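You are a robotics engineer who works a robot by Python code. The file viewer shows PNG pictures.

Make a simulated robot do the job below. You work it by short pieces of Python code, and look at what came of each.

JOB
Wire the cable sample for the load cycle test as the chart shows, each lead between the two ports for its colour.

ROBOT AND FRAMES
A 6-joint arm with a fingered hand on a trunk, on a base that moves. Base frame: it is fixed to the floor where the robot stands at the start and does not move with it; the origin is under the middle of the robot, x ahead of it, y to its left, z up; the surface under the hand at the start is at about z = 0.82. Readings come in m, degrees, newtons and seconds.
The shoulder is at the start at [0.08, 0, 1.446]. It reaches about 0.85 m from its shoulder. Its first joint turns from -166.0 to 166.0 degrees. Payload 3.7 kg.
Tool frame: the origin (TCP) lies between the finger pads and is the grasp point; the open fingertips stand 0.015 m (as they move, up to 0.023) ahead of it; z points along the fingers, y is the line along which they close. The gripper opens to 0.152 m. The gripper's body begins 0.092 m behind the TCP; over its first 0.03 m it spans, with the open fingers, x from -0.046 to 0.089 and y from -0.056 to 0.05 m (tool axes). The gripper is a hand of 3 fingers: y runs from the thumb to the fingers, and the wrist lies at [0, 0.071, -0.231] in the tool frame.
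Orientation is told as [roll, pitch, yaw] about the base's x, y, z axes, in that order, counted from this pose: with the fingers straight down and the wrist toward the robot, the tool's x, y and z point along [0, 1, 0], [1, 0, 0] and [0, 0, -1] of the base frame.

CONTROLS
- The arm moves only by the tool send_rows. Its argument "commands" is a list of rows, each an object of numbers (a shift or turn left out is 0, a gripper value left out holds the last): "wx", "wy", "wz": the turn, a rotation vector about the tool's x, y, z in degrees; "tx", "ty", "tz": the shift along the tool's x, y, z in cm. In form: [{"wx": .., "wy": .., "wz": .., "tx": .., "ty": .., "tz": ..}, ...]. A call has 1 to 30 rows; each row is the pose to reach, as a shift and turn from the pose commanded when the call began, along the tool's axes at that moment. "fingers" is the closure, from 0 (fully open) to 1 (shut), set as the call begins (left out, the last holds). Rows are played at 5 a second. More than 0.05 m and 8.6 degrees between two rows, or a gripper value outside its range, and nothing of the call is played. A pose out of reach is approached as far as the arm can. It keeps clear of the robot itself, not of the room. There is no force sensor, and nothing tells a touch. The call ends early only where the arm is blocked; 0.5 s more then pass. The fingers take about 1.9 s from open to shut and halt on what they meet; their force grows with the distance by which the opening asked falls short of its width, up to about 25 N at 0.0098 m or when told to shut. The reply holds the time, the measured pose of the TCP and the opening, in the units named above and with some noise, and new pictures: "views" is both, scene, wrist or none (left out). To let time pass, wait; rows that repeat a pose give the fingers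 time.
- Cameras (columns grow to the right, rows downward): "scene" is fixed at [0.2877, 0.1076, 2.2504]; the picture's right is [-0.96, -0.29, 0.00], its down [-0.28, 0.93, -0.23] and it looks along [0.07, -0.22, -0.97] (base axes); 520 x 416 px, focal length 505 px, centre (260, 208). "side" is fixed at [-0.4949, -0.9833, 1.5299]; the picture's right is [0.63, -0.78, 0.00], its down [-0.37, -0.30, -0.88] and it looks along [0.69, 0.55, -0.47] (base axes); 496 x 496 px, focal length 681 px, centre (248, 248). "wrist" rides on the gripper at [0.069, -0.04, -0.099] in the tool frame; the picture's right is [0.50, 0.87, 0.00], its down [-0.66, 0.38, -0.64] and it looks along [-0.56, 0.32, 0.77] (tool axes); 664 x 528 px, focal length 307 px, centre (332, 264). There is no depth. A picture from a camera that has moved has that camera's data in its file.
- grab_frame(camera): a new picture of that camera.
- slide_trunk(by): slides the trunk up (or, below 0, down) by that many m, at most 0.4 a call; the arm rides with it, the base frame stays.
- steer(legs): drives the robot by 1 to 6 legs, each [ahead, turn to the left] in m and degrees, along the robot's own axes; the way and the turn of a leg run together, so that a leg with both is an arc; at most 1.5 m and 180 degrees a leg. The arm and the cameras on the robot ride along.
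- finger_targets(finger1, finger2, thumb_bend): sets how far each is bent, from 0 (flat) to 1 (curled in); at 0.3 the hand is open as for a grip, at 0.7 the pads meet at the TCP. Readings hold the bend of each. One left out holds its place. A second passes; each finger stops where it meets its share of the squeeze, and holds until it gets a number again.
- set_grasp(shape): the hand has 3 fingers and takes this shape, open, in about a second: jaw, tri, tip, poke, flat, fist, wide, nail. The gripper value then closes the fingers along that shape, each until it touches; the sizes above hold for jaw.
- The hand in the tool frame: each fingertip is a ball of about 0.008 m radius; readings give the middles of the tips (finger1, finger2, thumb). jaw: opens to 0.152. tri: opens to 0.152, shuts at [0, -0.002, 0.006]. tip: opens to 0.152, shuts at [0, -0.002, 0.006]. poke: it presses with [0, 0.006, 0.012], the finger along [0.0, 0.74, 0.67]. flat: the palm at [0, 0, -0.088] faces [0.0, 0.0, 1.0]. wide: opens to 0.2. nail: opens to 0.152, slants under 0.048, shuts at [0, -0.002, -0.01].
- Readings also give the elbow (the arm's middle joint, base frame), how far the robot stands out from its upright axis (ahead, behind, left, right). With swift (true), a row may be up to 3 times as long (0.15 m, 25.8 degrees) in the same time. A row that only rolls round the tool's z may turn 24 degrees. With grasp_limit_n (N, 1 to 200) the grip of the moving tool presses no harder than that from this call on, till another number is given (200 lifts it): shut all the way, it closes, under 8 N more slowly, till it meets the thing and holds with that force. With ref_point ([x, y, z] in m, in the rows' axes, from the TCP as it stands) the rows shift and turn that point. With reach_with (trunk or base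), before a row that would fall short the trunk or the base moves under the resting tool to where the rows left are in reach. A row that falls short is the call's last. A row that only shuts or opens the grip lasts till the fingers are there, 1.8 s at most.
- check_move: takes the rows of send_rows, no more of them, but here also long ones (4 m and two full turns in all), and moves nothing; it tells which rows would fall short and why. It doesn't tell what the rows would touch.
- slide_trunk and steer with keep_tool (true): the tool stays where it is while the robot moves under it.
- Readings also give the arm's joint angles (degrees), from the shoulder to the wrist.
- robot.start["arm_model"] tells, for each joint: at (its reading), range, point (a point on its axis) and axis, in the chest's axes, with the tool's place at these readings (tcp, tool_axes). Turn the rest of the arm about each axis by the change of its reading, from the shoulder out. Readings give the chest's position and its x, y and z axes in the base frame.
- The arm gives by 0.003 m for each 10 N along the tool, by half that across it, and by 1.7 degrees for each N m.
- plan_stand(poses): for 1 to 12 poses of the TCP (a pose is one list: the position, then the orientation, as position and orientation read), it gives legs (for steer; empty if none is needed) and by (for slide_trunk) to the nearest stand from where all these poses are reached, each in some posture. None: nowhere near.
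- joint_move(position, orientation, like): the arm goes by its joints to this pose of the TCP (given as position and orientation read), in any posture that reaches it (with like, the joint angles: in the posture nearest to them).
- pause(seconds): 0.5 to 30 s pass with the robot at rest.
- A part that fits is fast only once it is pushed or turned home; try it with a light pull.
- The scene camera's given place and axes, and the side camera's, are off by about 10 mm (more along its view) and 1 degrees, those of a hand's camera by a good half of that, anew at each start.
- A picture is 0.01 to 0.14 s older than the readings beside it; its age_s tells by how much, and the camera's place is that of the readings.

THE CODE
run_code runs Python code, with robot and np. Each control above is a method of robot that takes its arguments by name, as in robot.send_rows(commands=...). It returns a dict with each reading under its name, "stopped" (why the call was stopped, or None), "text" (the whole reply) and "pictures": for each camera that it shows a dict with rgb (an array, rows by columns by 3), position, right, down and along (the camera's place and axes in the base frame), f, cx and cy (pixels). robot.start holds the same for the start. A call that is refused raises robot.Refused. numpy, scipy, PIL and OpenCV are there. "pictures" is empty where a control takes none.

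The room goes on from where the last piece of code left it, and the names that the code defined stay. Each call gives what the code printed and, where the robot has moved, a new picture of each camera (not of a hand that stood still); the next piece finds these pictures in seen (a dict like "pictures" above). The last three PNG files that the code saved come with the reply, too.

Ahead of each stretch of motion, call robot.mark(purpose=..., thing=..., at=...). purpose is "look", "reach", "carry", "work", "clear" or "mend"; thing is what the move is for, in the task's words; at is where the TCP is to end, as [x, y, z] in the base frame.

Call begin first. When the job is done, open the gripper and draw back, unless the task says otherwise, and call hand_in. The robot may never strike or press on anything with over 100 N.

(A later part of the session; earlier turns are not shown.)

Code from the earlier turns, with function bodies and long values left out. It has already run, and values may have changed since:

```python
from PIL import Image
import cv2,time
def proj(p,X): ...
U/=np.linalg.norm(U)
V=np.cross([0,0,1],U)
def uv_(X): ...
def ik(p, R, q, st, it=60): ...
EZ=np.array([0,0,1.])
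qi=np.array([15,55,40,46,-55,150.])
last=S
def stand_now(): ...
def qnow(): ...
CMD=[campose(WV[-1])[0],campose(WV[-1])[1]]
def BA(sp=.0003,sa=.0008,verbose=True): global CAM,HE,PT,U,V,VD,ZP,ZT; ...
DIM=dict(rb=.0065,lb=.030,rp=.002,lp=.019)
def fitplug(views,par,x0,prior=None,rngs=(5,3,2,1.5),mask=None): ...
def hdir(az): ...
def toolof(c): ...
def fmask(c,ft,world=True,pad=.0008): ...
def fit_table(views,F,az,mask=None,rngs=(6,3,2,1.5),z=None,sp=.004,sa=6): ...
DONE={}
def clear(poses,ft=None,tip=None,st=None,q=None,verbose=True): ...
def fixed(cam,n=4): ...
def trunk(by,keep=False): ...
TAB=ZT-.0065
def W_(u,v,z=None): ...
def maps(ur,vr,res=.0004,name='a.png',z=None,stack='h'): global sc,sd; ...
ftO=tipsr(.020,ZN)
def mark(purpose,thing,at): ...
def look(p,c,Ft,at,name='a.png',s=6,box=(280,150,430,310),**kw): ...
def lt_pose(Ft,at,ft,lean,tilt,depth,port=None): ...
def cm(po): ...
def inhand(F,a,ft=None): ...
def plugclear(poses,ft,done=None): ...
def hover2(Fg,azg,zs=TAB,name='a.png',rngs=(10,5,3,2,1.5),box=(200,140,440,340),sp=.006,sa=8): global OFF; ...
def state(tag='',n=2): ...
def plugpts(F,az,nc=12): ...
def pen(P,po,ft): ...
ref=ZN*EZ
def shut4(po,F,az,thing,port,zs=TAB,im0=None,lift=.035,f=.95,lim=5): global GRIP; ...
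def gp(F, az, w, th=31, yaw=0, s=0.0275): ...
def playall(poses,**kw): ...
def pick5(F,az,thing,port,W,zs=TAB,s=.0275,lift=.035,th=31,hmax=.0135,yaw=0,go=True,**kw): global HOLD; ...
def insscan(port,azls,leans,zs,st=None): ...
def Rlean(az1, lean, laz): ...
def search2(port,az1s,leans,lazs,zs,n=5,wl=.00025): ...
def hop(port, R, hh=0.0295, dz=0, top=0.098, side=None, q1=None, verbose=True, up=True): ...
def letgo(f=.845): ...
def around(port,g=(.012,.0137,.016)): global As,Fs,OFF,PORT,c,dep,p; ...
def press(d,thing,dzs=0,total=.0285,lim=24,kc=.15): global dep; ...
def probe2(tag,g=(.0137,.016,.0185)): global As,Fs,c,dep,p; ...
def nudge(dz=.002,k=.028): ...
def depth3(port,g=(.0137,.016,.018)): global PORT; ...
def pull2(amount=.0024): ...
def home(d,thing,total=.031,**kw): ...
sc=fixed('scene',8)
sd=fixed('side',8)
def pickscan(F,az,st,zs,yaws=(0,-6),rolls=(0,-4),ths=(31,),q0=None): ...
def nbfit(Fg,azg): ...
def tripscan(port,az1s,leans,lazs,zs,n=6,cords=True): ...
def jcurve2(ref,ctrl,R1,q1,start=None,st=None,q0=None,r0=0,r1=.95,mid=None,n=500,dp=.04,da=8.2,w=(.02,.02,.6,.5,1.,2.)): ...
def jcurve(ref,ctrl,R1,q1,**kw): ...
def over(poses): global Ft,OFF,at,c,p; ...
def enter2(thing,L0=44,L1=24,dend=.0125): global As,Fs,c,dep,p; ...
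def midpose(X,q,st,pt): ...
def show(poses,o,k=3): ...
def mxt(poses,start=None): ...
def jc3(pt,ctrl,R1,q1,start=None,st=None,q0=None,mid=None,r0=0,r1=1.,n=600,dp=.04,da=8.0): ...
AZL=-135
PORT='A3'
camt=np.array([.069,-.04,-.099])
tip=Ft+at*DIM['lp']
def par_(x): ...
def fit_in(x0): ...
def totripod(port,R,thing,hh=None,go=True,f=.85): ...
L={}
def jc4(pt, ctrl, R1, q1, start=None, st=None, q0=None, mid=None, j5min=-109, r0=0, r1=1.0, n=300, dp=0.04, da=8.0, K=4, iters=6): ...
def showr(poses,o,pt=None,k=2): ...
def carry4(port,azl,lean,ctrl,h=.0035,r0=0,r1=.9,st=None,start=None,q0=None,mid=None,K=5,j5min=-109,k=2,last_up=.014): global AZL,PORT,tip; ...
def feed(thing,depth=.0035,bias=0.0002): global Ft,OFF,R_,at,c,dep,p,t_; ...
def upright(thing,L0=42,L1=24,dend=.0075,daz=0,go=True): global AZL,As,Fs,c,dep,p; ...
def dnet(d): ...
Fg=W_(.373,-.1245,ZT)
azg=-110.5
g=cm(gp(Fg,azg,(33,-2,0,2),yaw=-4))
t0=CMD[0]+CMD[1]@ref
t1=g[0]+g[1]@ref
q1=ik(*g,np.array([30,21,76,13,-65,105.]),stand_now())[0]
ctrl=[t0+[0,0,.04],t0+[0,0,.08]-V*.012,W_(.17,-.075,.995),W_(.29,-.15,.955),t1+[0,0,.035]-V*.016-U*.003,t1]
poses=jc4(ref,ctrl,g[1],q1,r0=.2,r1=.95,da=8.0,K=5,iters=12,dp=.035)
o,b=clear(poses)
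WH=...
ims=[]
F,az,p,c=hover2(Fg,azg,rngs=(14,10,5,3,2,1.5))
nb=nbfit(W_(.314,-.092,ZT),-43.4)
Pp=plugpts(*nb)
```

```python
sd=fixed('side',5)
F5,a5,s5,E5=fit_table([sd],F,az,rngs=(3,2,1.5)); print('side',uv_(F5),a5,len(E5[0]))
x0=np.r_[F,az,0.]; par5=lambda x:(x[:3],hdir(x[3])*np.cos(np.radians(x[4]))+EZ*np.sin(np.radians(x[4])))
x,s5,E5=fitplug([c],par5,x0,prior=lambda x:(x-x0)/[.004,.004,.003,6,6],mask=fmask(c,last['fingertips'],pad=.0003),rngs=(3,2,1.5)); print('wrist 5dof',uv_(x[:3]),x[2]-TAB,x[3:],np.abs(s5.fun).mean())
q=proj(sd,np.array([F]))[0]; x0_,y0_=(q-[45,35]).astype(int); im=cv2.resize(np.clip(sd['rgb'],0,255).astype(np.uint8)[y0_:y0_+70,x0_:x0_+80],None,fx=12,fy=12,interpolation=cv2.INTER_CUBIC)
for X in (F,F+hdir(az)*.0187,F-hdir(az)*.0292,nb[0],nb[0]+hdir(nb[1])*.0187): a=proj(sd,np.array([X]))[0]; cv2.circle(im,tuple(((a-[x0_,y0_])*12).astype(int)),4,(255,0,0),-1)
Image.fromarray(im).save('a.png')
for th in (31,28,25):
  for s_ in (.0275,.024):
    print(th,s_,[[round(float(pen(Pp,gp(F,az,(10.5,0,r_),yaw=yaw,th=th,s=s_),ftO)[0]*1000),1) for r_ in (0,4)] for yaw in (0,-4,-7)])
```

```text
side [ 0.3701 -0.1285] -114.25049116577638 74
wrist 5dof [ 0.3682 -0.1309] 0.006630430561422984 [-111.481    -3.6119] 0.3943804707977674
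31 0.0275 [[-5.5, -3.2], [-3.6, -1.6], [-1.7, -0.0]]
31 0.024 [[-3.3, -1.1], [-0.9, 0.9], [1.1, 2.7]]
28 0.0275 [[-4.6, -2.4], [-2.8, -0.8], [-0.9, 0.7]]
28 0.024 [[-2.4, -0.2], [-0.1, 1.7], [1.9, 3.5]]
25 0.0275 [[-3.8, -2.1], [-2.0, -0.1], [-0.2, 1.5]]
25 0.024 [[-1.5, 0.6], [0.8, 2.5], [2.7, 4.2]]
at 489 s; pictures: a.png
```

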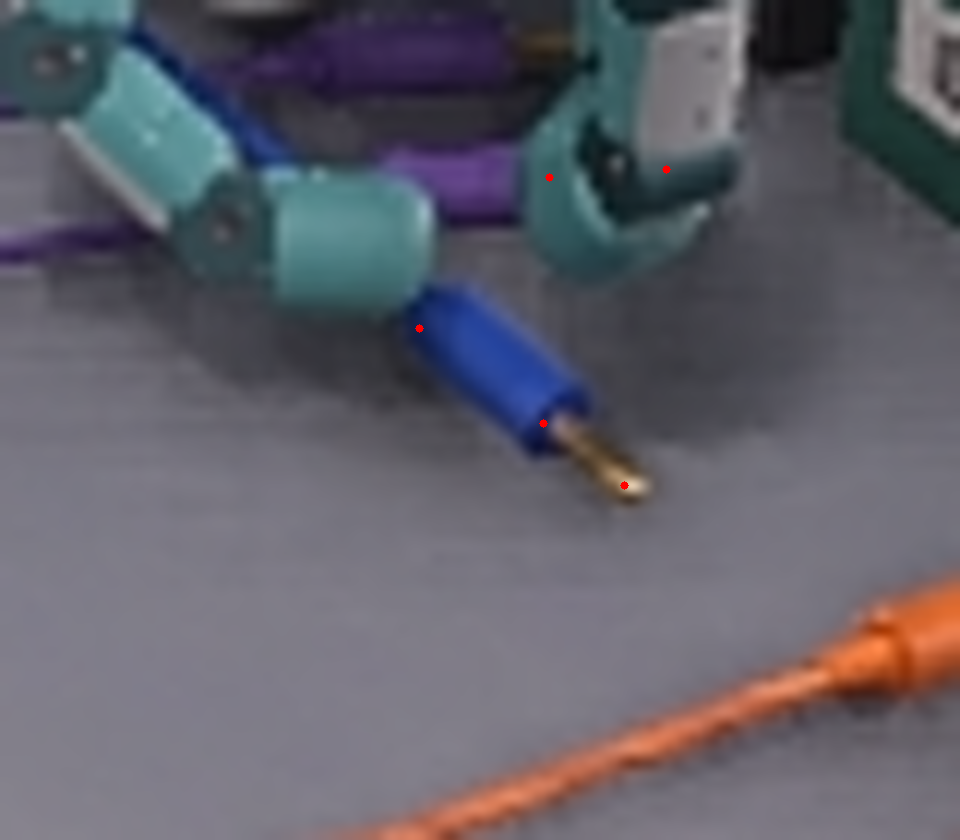

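```python
az=-111.
W=[(23,-1,2,-1),(16,0,3,-.5),(11.2,0,3)]
Ft,at=pick5(F,az,'blue lead, second plug','A4',W,lift=.03,yaw=-5.5,s=.025)
```

```text
rows 3 ik err 0.0 margin 50.1 at 0 maxdq 2.3 | [('f2', 'table', -5, 2), ('f3', 'table', -2, 2), ('f1', 'table', 15, 2), ('f3', 'box', 24, 1), ('cam', 'plug VLO', 41, 2), ('cam', 'box', 55, 2), ('palm', 'table', 55, 2)]
down err [-1.   1.6  3.7] [-0.31  0.16  0.04] h [27.9 11.1 12.8] r [20.7 19.7 20.7] z [ -9.9  -9.7 -10.3] 0
down phi 58.3 yaw -7.0 s 25.9 d 5.7 lat 0.3 70
HOLD: tips [0.0111 0.0128] yaw -7.020093715607422
at 490 s; pictures: scene, wrist, side, a.png
```

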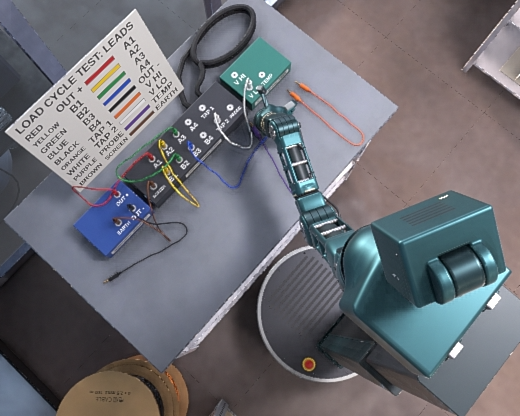

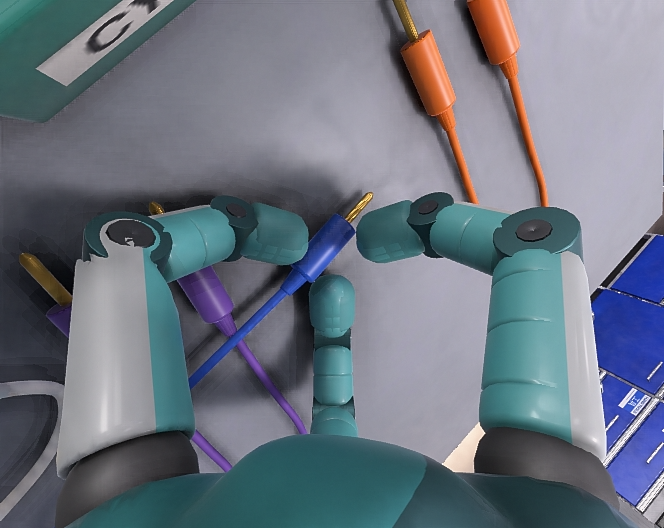

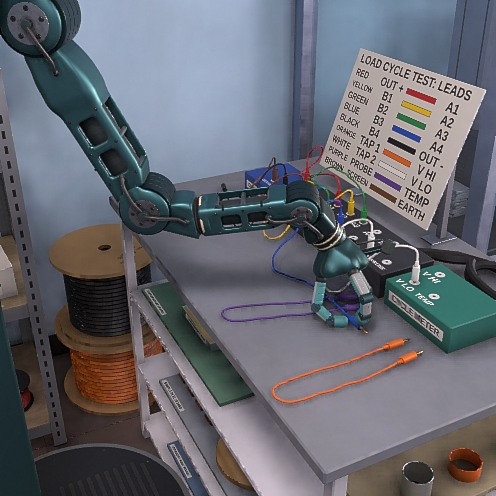

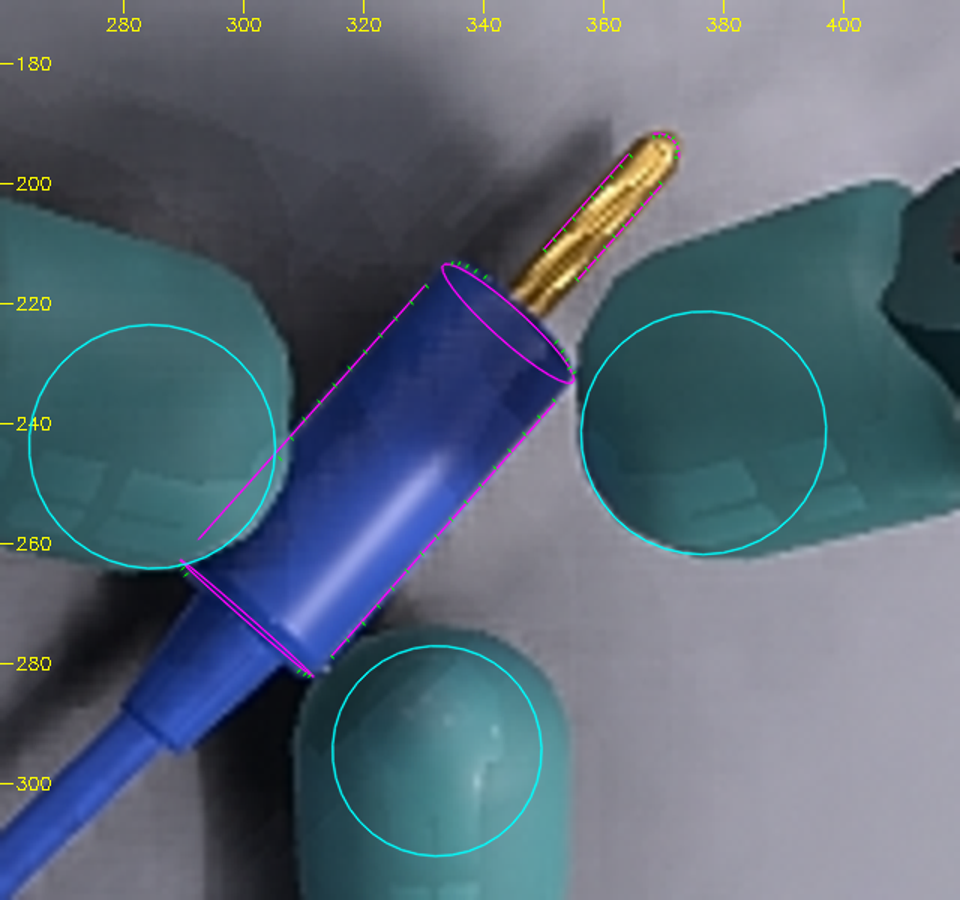

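```python
F,az,c0,im0=HOLD; OFF=toolof(c0)[0]-CMD[0]
po=cm(gp(F,az,(9.8,0,2),yaw=-3.5,s=.026)); print((po[0]-CMD[0])*1000)
Ft,at=shut4(po,F,az,'blue lead, second plug','A4',im0=im0,lift=.03)
```

```text
[ 0.9018 -0.3899 -2.778 ]
shut err [0.  2.9 3.8] [ 0.09 -0.08 -0.08] h [22.2 11.  11.8] r [12.4 14.2 15.3] z [-11.4 -10.5 -10.7] 0
shut phi 59.0 yaw -4.5 s 24.5 d 5.1 lat 1.3
lift err [-0.9  1.1  1.4] [ 0.09 -0.13 -0.13] h [50.3 38.4 38.8] r [12.1 15.1 14.3] z [-12.1 -10.5 -10. ] 0
hand F [10.6 -0.3  7.8] tip [26.  -1.2 18.4] n 51 good 46
lift phi 55.4 yaw -2.6 s 25.3 d 4.5 lat 0.3
at 492 s; pictures: scene, wrist, side, a.png
```

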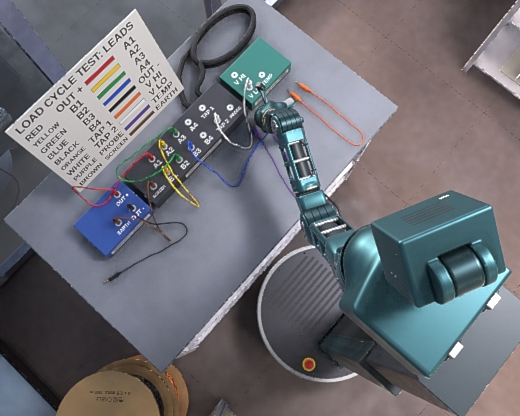

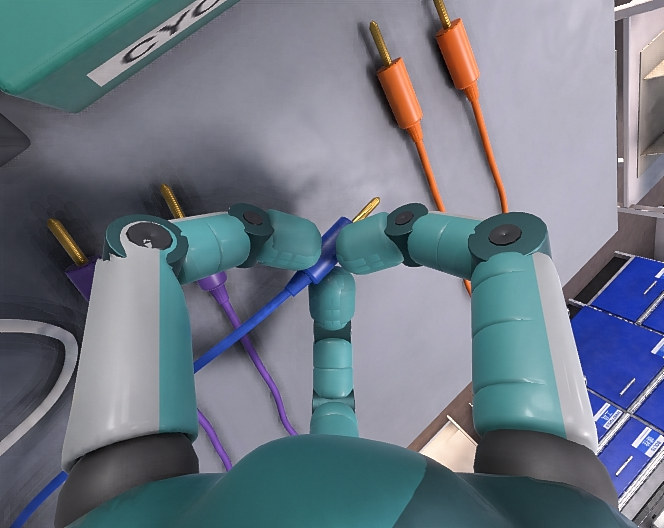

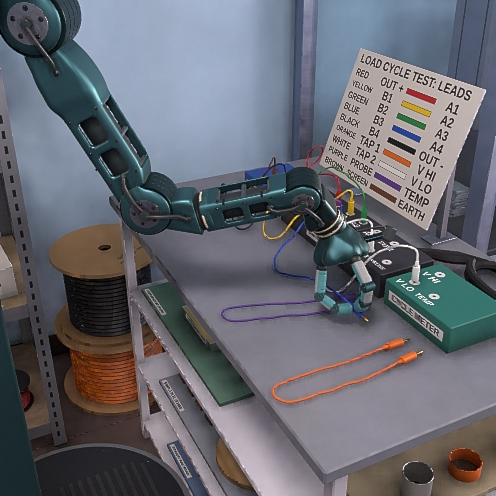

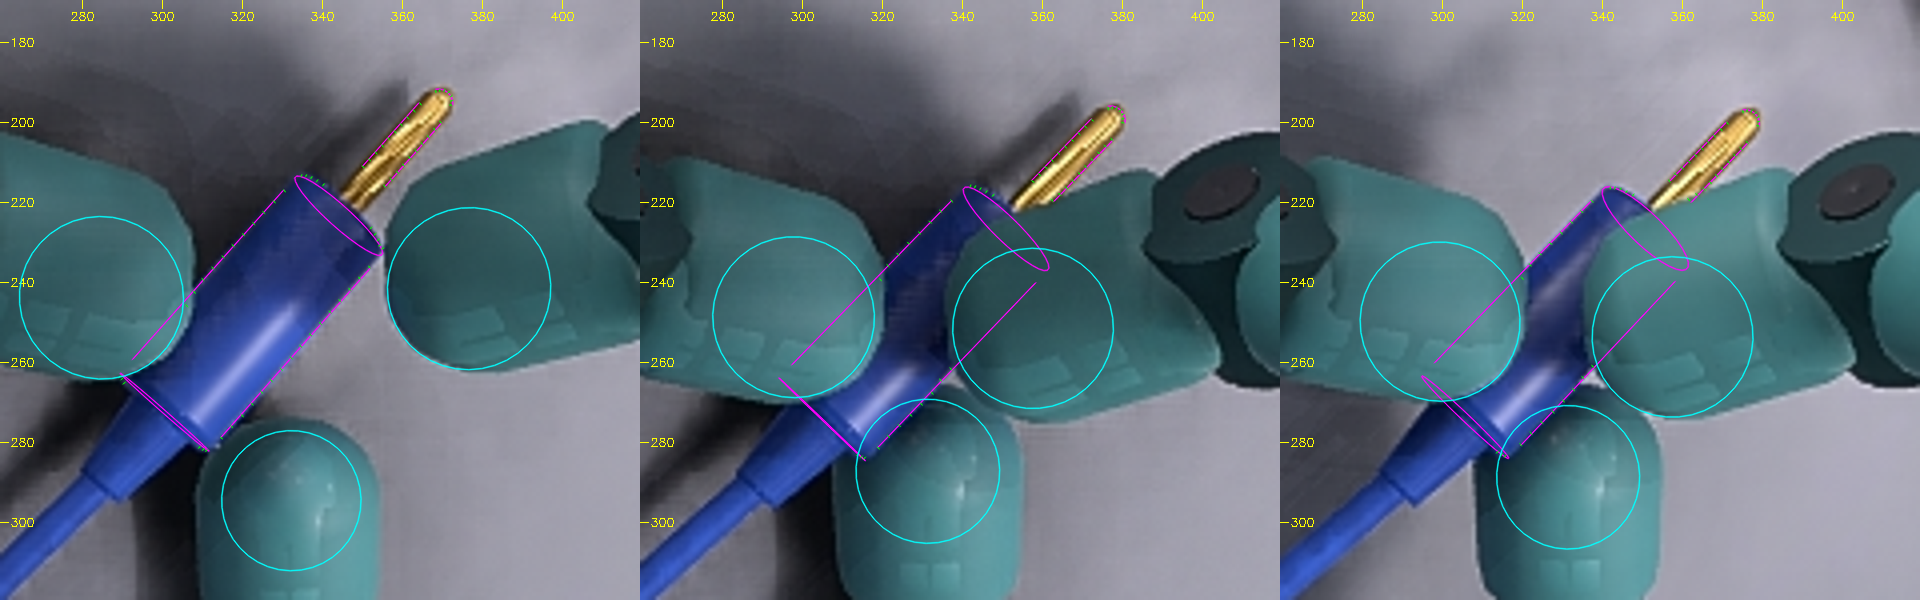

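```python
z0=stand_now()[3]
insscan('A4',(-130,-135,-140,-145,-150),(38,42),(1.29,1.32,z0))
tripscan('A4',range(-150,-100,7),(0,3,5),(-180,-135,-122,-90),(1.29,1.32,z0),n=8,cords=False)
```

```text
1.29 38 -130: ok j3 31 j6 149 pl 18 f1 ch 30 | -135: ok j3 43 j6 157 pl 11 f1 ch 31 | -140: ok j3 51 j6 164 pl 5 f1 ch 33 | -145: ok j3 58 j6 171 pl -1 f1 ch 35 | -150: ok j3 63 j6 178 pl -7 f1 ch 38
1.29 42 -130: ok j3 21 j6 149 pl 18 f1 ch 30 | -135: ok j3 39 j6 157 pl 11 f1 ch 31 | -140: ok j3 49 j6 164 pl 5 f1 ch 33 | -145: ok j3 56 j6 171 pl -1 f1 ch 35 | -150: ok j3 62 j6 178 pl -7 f1 ch 38
1.32 38 -130: XX j3 13 j6 143 pl 18 f1 ch 30 | -135: ok j3 33 j6 152 pl 11 f1 ch 31 | -140: ok j3 43 j6 159 pl 5 f1 ch 33 | -145: ok j3 51 j6 167 pl -1 f1 ch 35 | -150: ok j3 57 j6 175 pl -7 f1 ch 38
1.32 42 -130: XX j3 20 j6 143 pl 18 f1 ch 30 | -135: ok j3 25 j6 152 pl 11 f1 ch 31 | -140: ok j3 40 j6 159 pl 5 f1 ch 33 | -145: ok j3 49 j6 167 pl -1 f1 ch 35 | -150: ok j3 56 j6 175 pl -7 f1 ch 38
1.349 38 -130: XX j3 16 j6 131 pl 18 f1 ch 30 | -135: XX j3 14 j6 145 pl 11 f1 ch 31 | -140: ok j3 32 j6 154 pl 5 f1 ch 33 | -145: ok j3 42 j6 163 pl -1 f1 ch 35 | -150: ok j3 50 j6 171 pl -7 f1 ch 38
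1.349 42 -130: XX j3 17 j6 131 pl 18 f1 ch 30 | -135: XX j3 21 j6 145 pl 11 f1 ch 31 | -140: ok j3 24 j6 154 pl 5 f1 ch 33 | -145: ok j3 39 j6 163 pl -1 f1 ch 35 | -150: ok j3 48 j6 171 pl -7 f1 ch 38
A4 (1.29, 1.32, 1.3489)
   7.0 (-143, 0, 0, 10, 'A3', 44, 'A2', 15) [1, 2, 3]
   7.0 (-136, 0, 0, 9, 'B3', 51, 'A2', 16) [9, 10, 6]
   6.1 (-143, 3, -180, 10, 'A3', 46, 'A2', 18) [1, 2, 3]
   6.1 (-143, 3, -135, 10, 'A3', 46, 'A2', 16) [1, 2, 3]
   6.1 (-143, 3, -122, 10, 'A3', 46, 'A2', 15) [1, 2, 3]
   6.1 (-136, 3, -180, 7, 'B3', 53, 'A2', 18) [9, 10, 12]
   6.1 (-136, 3, -135, 10, 'B3', 53, 'A2', 17) [9, 10, 8]
   6.1 (-136, 3, -122, 10, 'B3', 53, 'A2', 16) [9, 10, 4]
at 492 s; pictures: none, as the robot has not moved
```

```python
OFF=np.array([.0008,.0015,.0018]); dz=-.059; st=stand_now()
def carry5(port,azl,lean,ctrl,dz,h=.007,r0=0,r1=.97,K=7,j5min=-110,k=2,mid=None,start=None,st=None,q0=None):
    # the arc ends -dz above the port; the trunk does the rest
    global AZL,PORT,tip
    AZL=azl; PORT=port; phi=np.degrees(np.arccos(at[2])); ft=np.array(last['fingertips']); tip=Ft+at*DIM['lp']; st=st or stand_now()
    po=cm(lt_pose(Ft,at,ft,lean,phi-lean,-h+dz)); X=po[0]+po[1]@tip; q1=ik(*po,qi,st)[0]
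    poses=jc4(tip,list(ctrl)+[X],po[1],q1,r0=r0,r1=r1,da=7.9,st=st,mid=mid,K=K,iters=12,j5min=j5min,start=start,q0=q0)
    o,b=clear([(P[0]+OFF,P[1]) for P in poses],tip=tip,st=st,q=q0); print(mxt(poses,start),plugclear(poses,ft),'down',plugclear([(po[0]+OFF+[0,0,dz*t],po[1]) for t in np.linspace(0,1,8)],ft)); show(poses,o,k)
    return poses,o
poses,o=carry5('A4',-133,41,[W_(.378,-.142,.895),W_(.325,-.14,.965),W_(.235,-.075,1.005),W_(.168,.01,.985),W_(.152,.05,.958)],dz)
```

```text
rows 13 ik err 0.0 margin 14.6 at 9 maxdq 16.1 | [('f3', 'box', 41, 0), ('f2', 'table', 45, 0), ('tip', 'table', 46, 0), ('f3', 'table', 46, 0), ('tip', 'plug A3', 50, 12), ('f1', 'plug TAP2', 50, 12), ('f3', 'chart', 58, 12)]
(np.float64(7.37), np.float64(0.038)) (42, 'f1', 'TAP2', 12) down (18, 'f1', 'TAP2', 7)
[ 0.385 -0.132] 0.867 plug az -111.0 el -6.0 [ 31.  19.  89.  14. -74. 110.]
[ 0.35  -0.137] 0.927 plug az -112.0 el -15.0 [ 32.  21. 103.  21. -89. 120.]
[ 0.299 -0.117] 0.972 plug az -113.0 el -26.0 [ 30.  26. 107.  28. -97. 135.]
[ 0.242 -0.075] 0.995 plug az -115.0 el -39.0 [ 26.  32. 101.  33. -94. 149.]
[ 0.191 -0.018] 0.99 plug az -118.0 el -53.0 [ 24.  37.  87.  40. -83. 156.]
[0.16  0.033] 0.967 plug az -124.0 el -67.0 [ 23.  43.  65.  50. -69. 155.]
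[0.152 0.06 ] 0.94 plug az -134.0 el -76.0 [ 24.  51.  39.  63. -59. 144.]
at 492 s; pictures: none, as the robot has not moved
```

```python
def hoverlook(s=5):
    global p,c,OFF,Ft,at
    p,c=state('over',3); OFF=toolof(c)[0]-CMD[0]; Ft,at=look(p,c,Ft,at,sp=.0008,sa=.025,s=s); print(inhand(Ft,at))
mark('carry','blue lead, second plug to A4',poses[-1][0]+[0,0,dz]); playall(poses); trunk(dz); hoverlook(); print(stand_now())
```

```text
over err [-0.1  1.9  2.7] [-0.27  0.05 -0.11] h [ 95.5 107.  105.5] r [11.5 14.1 14.3] z [-11.1  -9.8  -8.9] 6
hand F [10.3 -1.   9.6] tip [25.6 -2.4 20.3] n 47 good 44
tip-hole mm [1.  0.5 6.7] axis [-0.151 -0.197 -0.969] [('B2', 17), ('B3', 23), ('TAP2', 46), ('A3', 28), ('A4', 60), ('TAP1', 60)] [0.1 0.1 0.1]
phi 55.0 yaw -4.2 s 25.1 d 5.6 lat 0.9
(0.0618, -0.0156, -23.9, 1.2912)
at 497 s; pictures: scene, wrist, side, a.png
```

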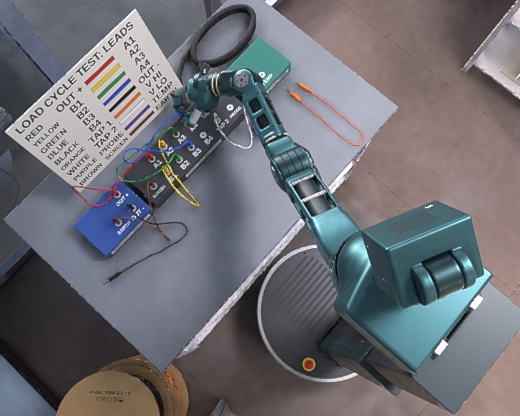

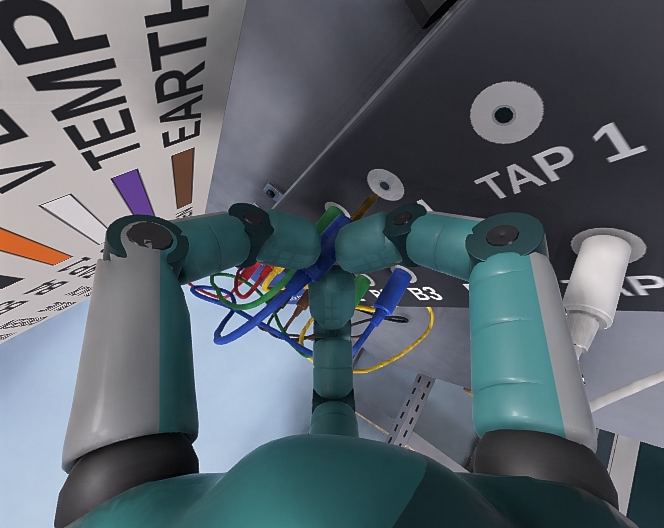

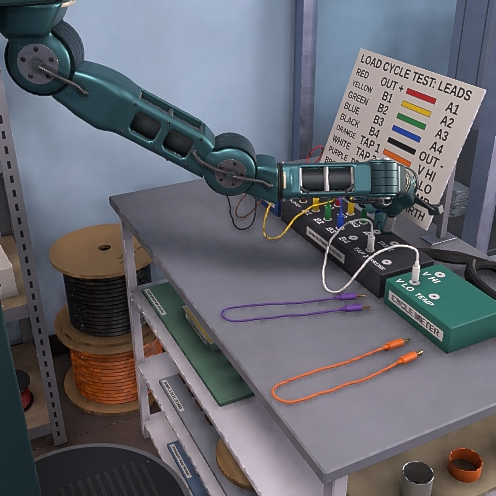

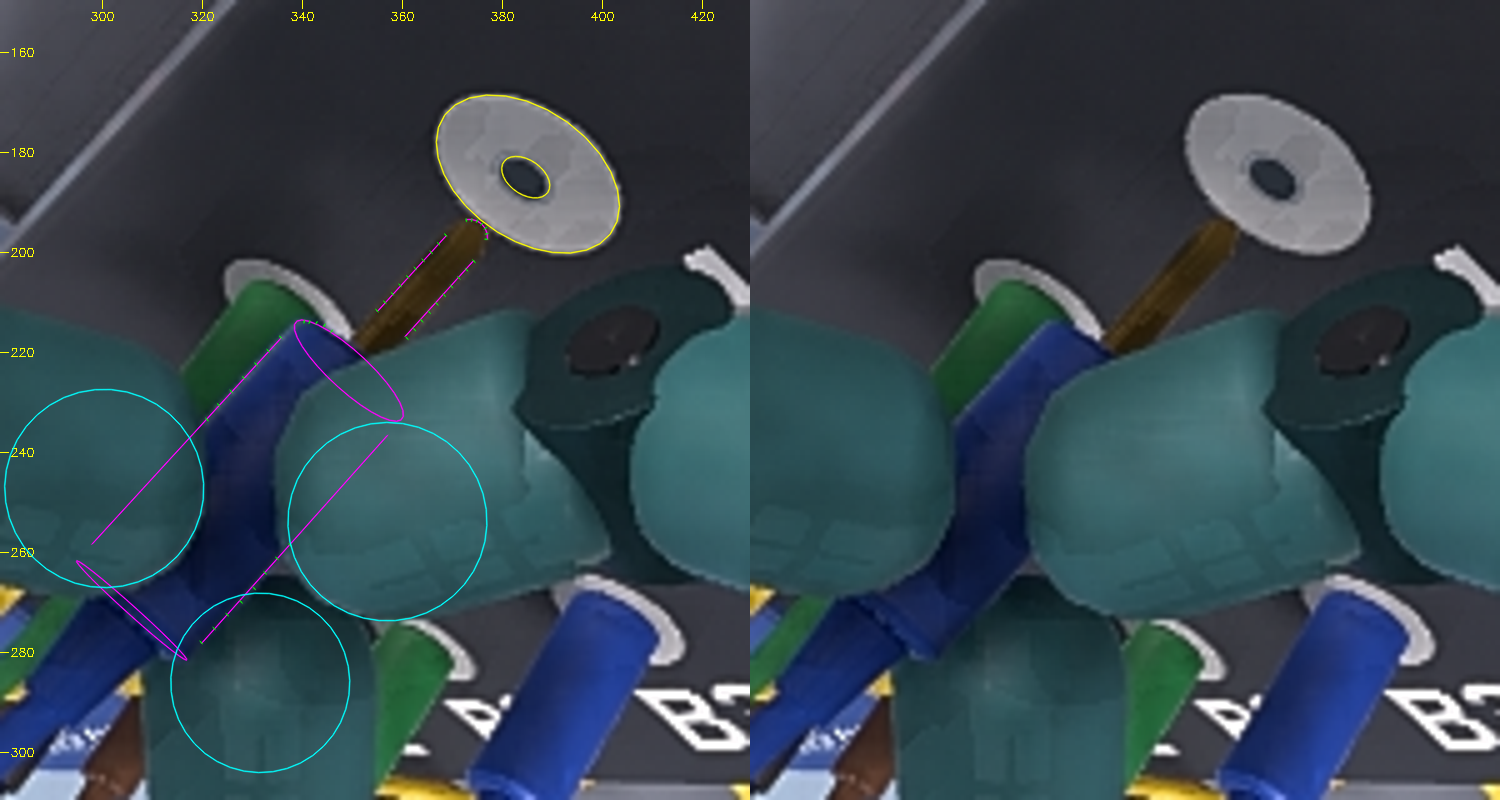

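```python
def rayt(): 
    v=Ft+at*DIM['lp']-camt; return v/np.linalg.norm(v)
Ft=Ft-rayt()*.0005
feed('blue lead, second plug into A4')
```

```text
fed err [-0.2  2.5  2.7] [-0.17  0.11 -0.11] h [85.  96.5 95. ] r [11.5 14.1 14.3] z [-11.1  -9.8  -8.9] 7
expected tip [-0.4  0.2 -3.5]
depth 3.1 axis [-0.146 -0.18  -0.973] off [0. 0.] 40
phi 54.1 yaw -3.7 s 24.7 d 3.8 lat -0.2 slid 0.3
at 498 s; pictures: scene, wrist, side, a.png
```

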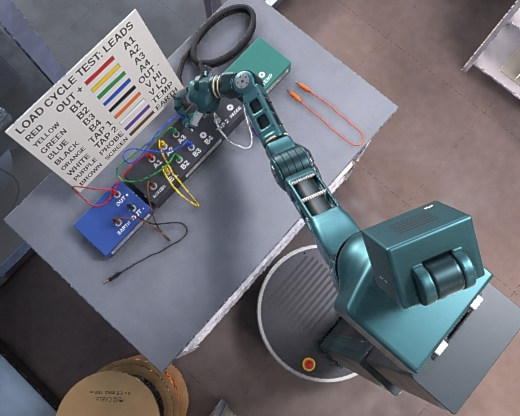

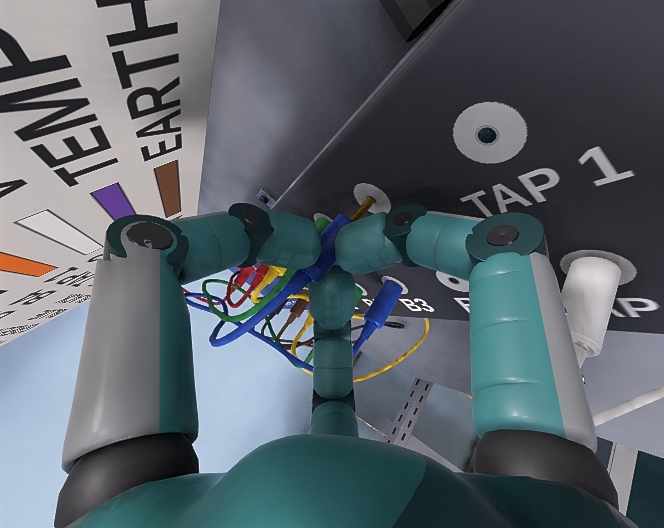

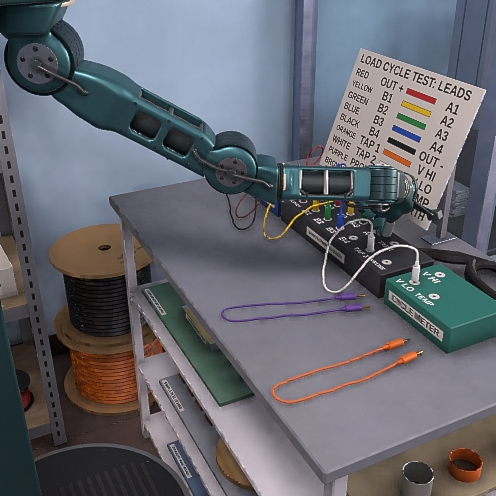

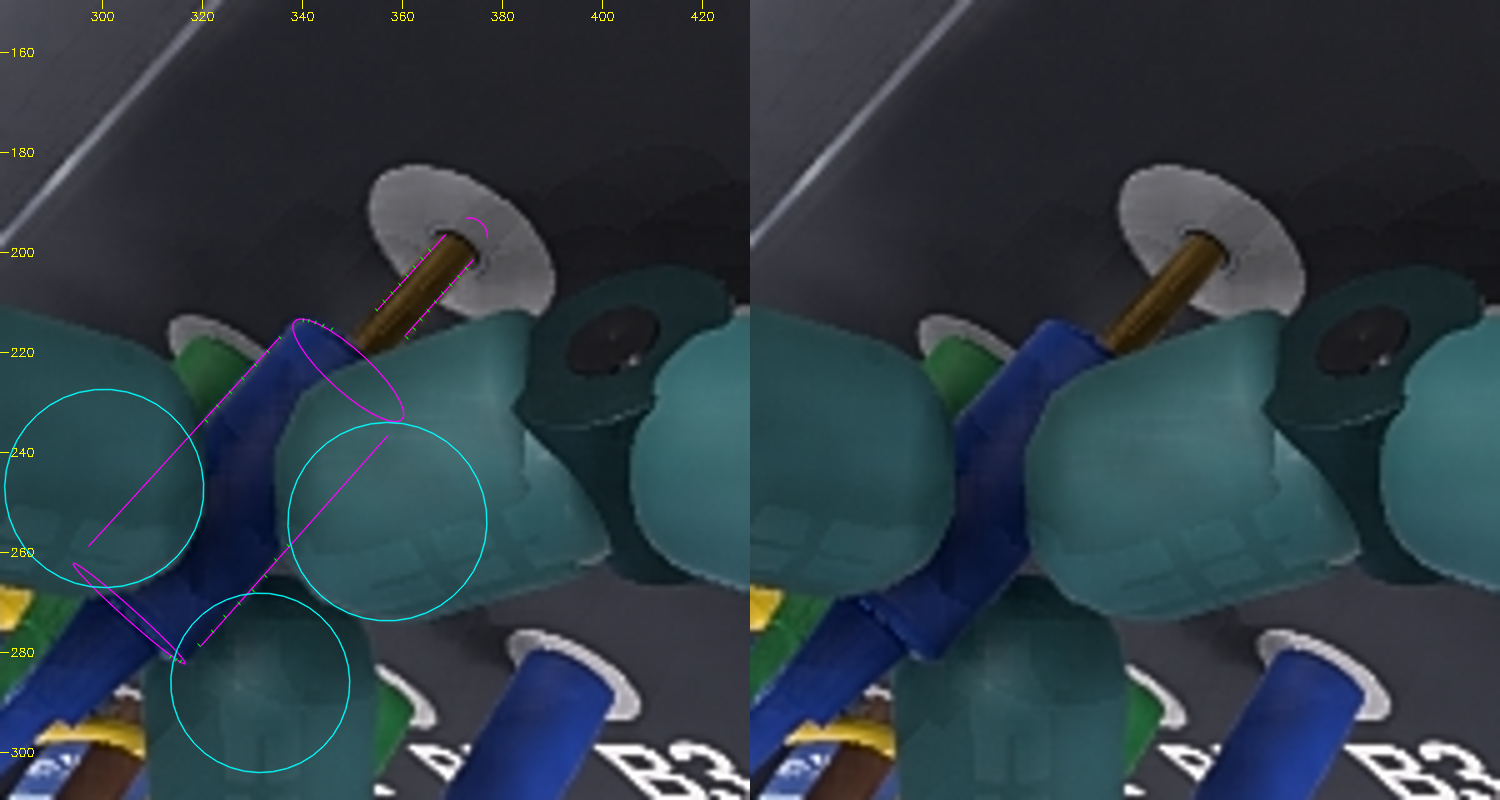

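```python
upright('blue lead, second plug into A4',L0=41,daz=4)
for R in (Rlean(-136,3,-135),Rlean(-136,3,-110),Rlean(-132,3,-110)):
    try: totripod('A4',R,'',go=False)
    except AssertionError: print('no')
```

```text
rows 6 ik err 0.0 margin 19.8 at 5 maxdq 5.0 | [('f1', 'box', 7, 0), ('f1', 'plug TAP2', 15, 2), ('f2', 'plug A3', 25, 0), ('f3', 'box', 26, 5), ('f2', 'box', 28, 5), ('f2', 'plug B3', 31, 0), ('palm', 'plug TAP2', 33, 0)]
(15, 'f1', 'TAP2', 0) (np.float64(3.83), np.float64(0.004)) [142. 143. 145. 147. 150. 152.]
in err [-0.4  2.8  2.6] [-0.12  0.11 -0.24] h [87.1 94.  91.4] r [12.2 14.1 15.7] z [-11.9 -10.1  -8.2] 7
DEPTH 6.2 front,rear [(6.0, 10), (6.8, 6)] | phi 23.3 yaw -3.6 s 24.5 d 2.3 lat 0.4
tilt [ 0.8 -0.1]
margin 12.5 j3 44.0 plugs [(17, 'TAP2'), (19, 'TAP2'), (20, 'TAP2'), (18, 'A3'), (16, 'A3')] chart 22 own [2.5 2.6 3.4 4.8 5.5]
margin 12.5 j3 44.0 plugs [(17, 'TAP2'), (19, 'TAP2'), (20, 'TAP2'), (18, 'A3'), (16, 'A3')] chart 21 own [2.5 2.6 3.4 4.8 5.6]
margin 17.4 j3 44.0 plugs [(17, 'TAP2'), (19, 'TAP2'), (22, 'TAP2'), (20, 'B3'), (19, 'B3')] chart 21 own [2.5 2.5 3.3 4.7 5.6]
at 499 s; pictures: scene, wrist, side, a.png
```

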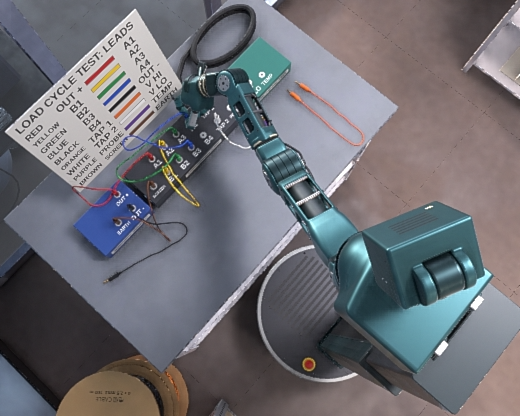

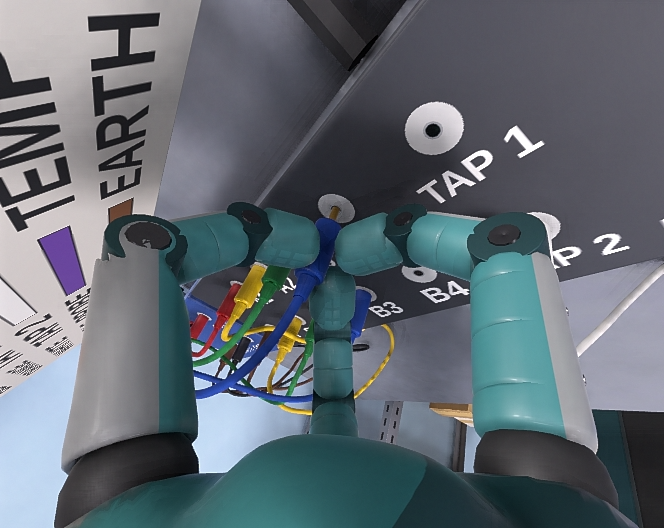

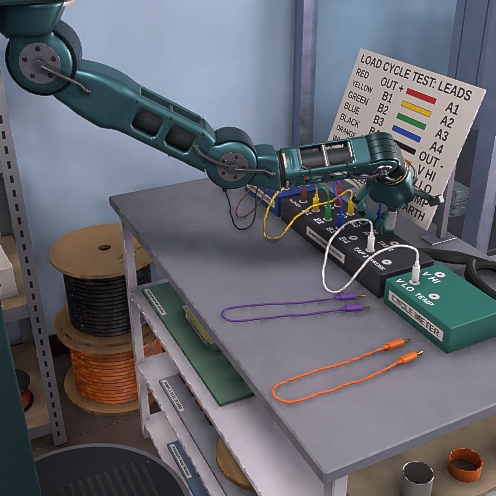

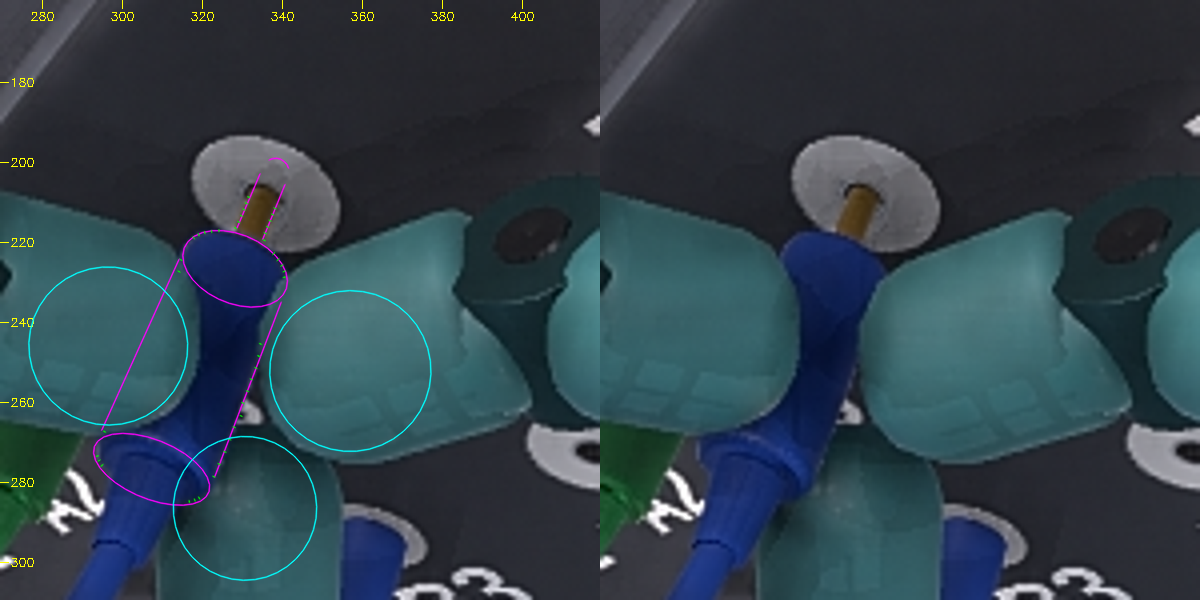

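```python
d=totripod('A4',Rlean(-133,3,-125),'blue lead, plug in A4'); print(dnet(d))
```

```text
margin 16.2 j3 44.0 plugs [(17, 'TAP2'), (19, 'TAP2'), (22, 'TAP2'), (20, 'B3'), (18, 'A3')] chart 22 own [2.5 2.6 3.3 4.7 5.5]
around err [0.  2.5 1.7] [ 0.07 -0.13 -0.04] h [91.5 92.6 92.7] r [19.3 19.1 19.4] z [-10.3  -9.8 -10.1] 13
depth 5.5 tilt [-1.7 -3.4] n 55 shift [1.  2.3] s 23.3 [('OUT-', 12), ('SCREEN', 16), ('B1', 20), ('B2', 13), ('B3', 19), ('B4', 51), ('TAP2', 32), ('PROBE', 43), ('A1', 17), ('A2', 35), ('A3', 14), ('A4', 46), ('TAP1', 60)]
[0.0002 0.0006 0.    ]
at 502 s; pictures: scene, wrist, side, a.png
```

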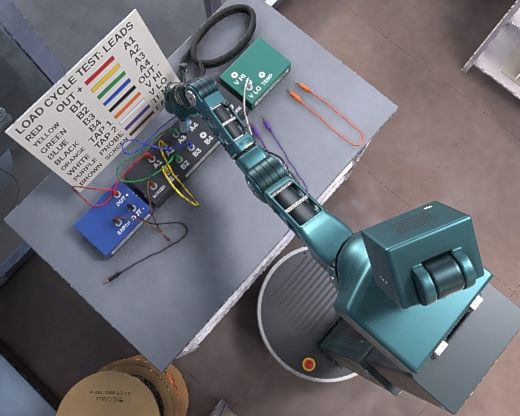

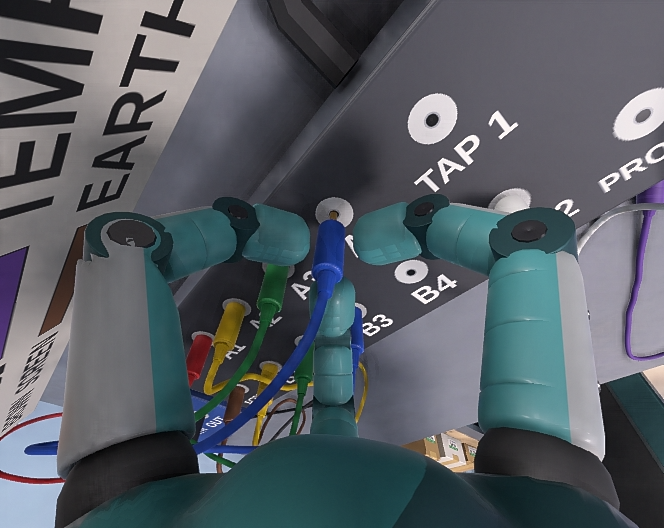

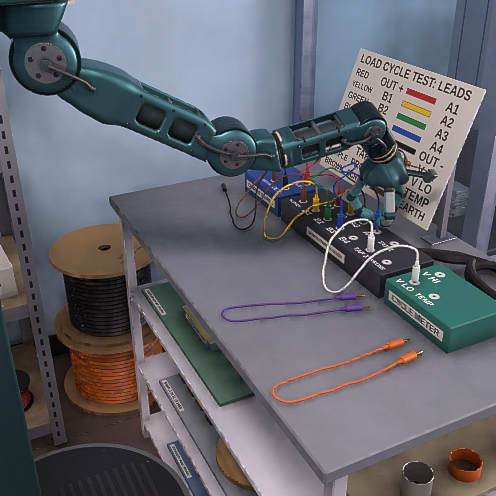

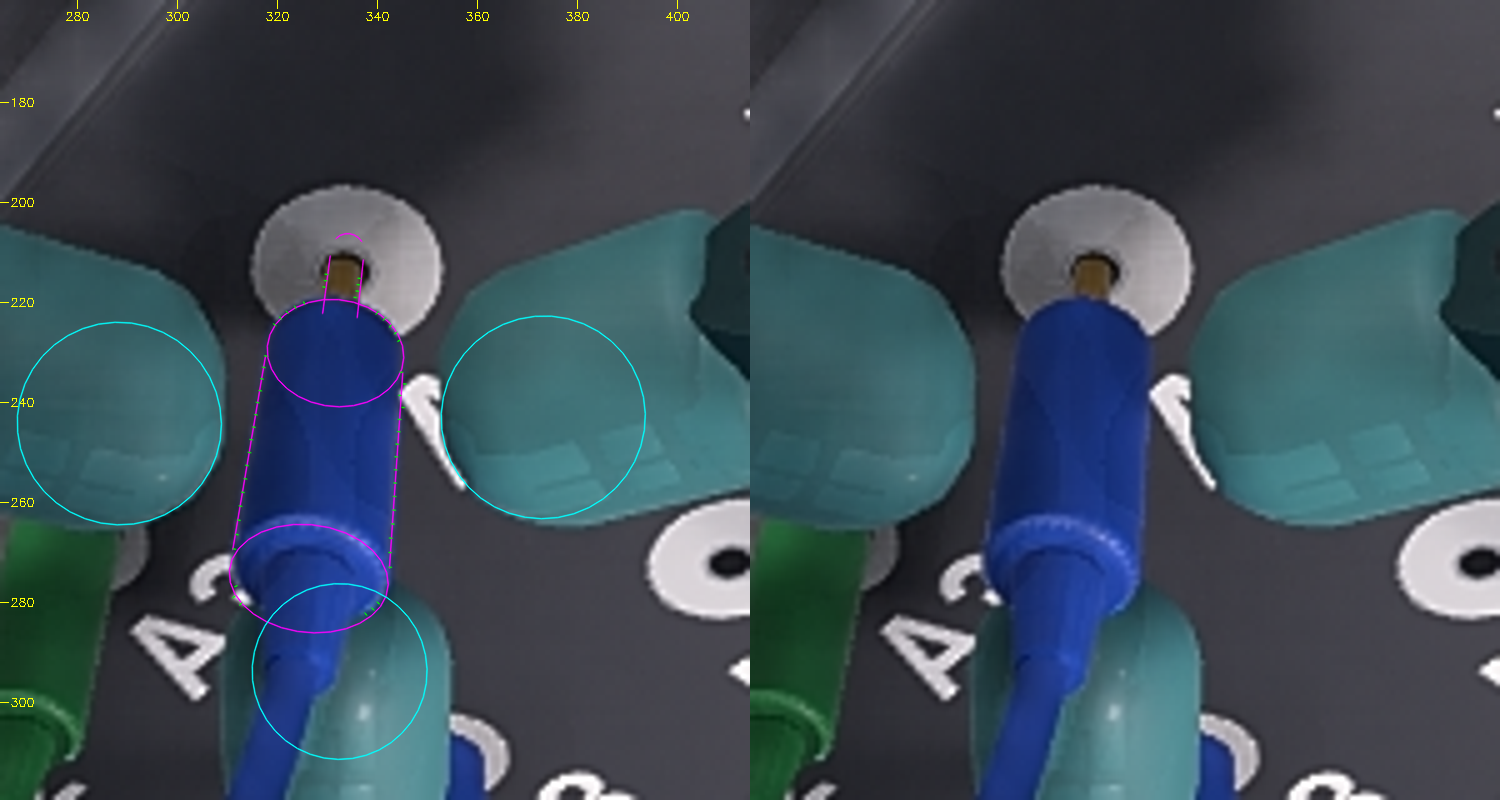

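```python
ok=home(dnet(d),'blue lead, plug in A4',total=.031,dzs=.0005); print(ok)
if ok: DONE['A4']='blue'
maps((-.42,.02),(-.24,.12),res=.0005,z=ZT,name='b.png')
```

```text
press hand z 888.8 lag [-0.2 -2.4 11.3] depth 17.9 tilt [-2.7  0.3] s [22.1 23.3 23.5] dist [12.4 13.6 11.1] 17
hand sank 13.7
pull hand z 889.7 lag [-0.5 -0.5 -2.4] depth 17.8 tilt [-1.9  0.4] s [23.  22.6 24. ] dist [12.3 13.6 11.1] 18
hand rose 0.9
free hand z 890.3 lag [-0.5 -0.6  0.6] depth 18.0 tilt [-1.7  0.2] s [22.6 23.9 24.7] dist [23.1 20.  18.5] 48
('A4', 18.0, [(17.6, 8), (18.0, 6)])
True
at 508 s; pictures: scene, wrist, side, a.png, b.png
```

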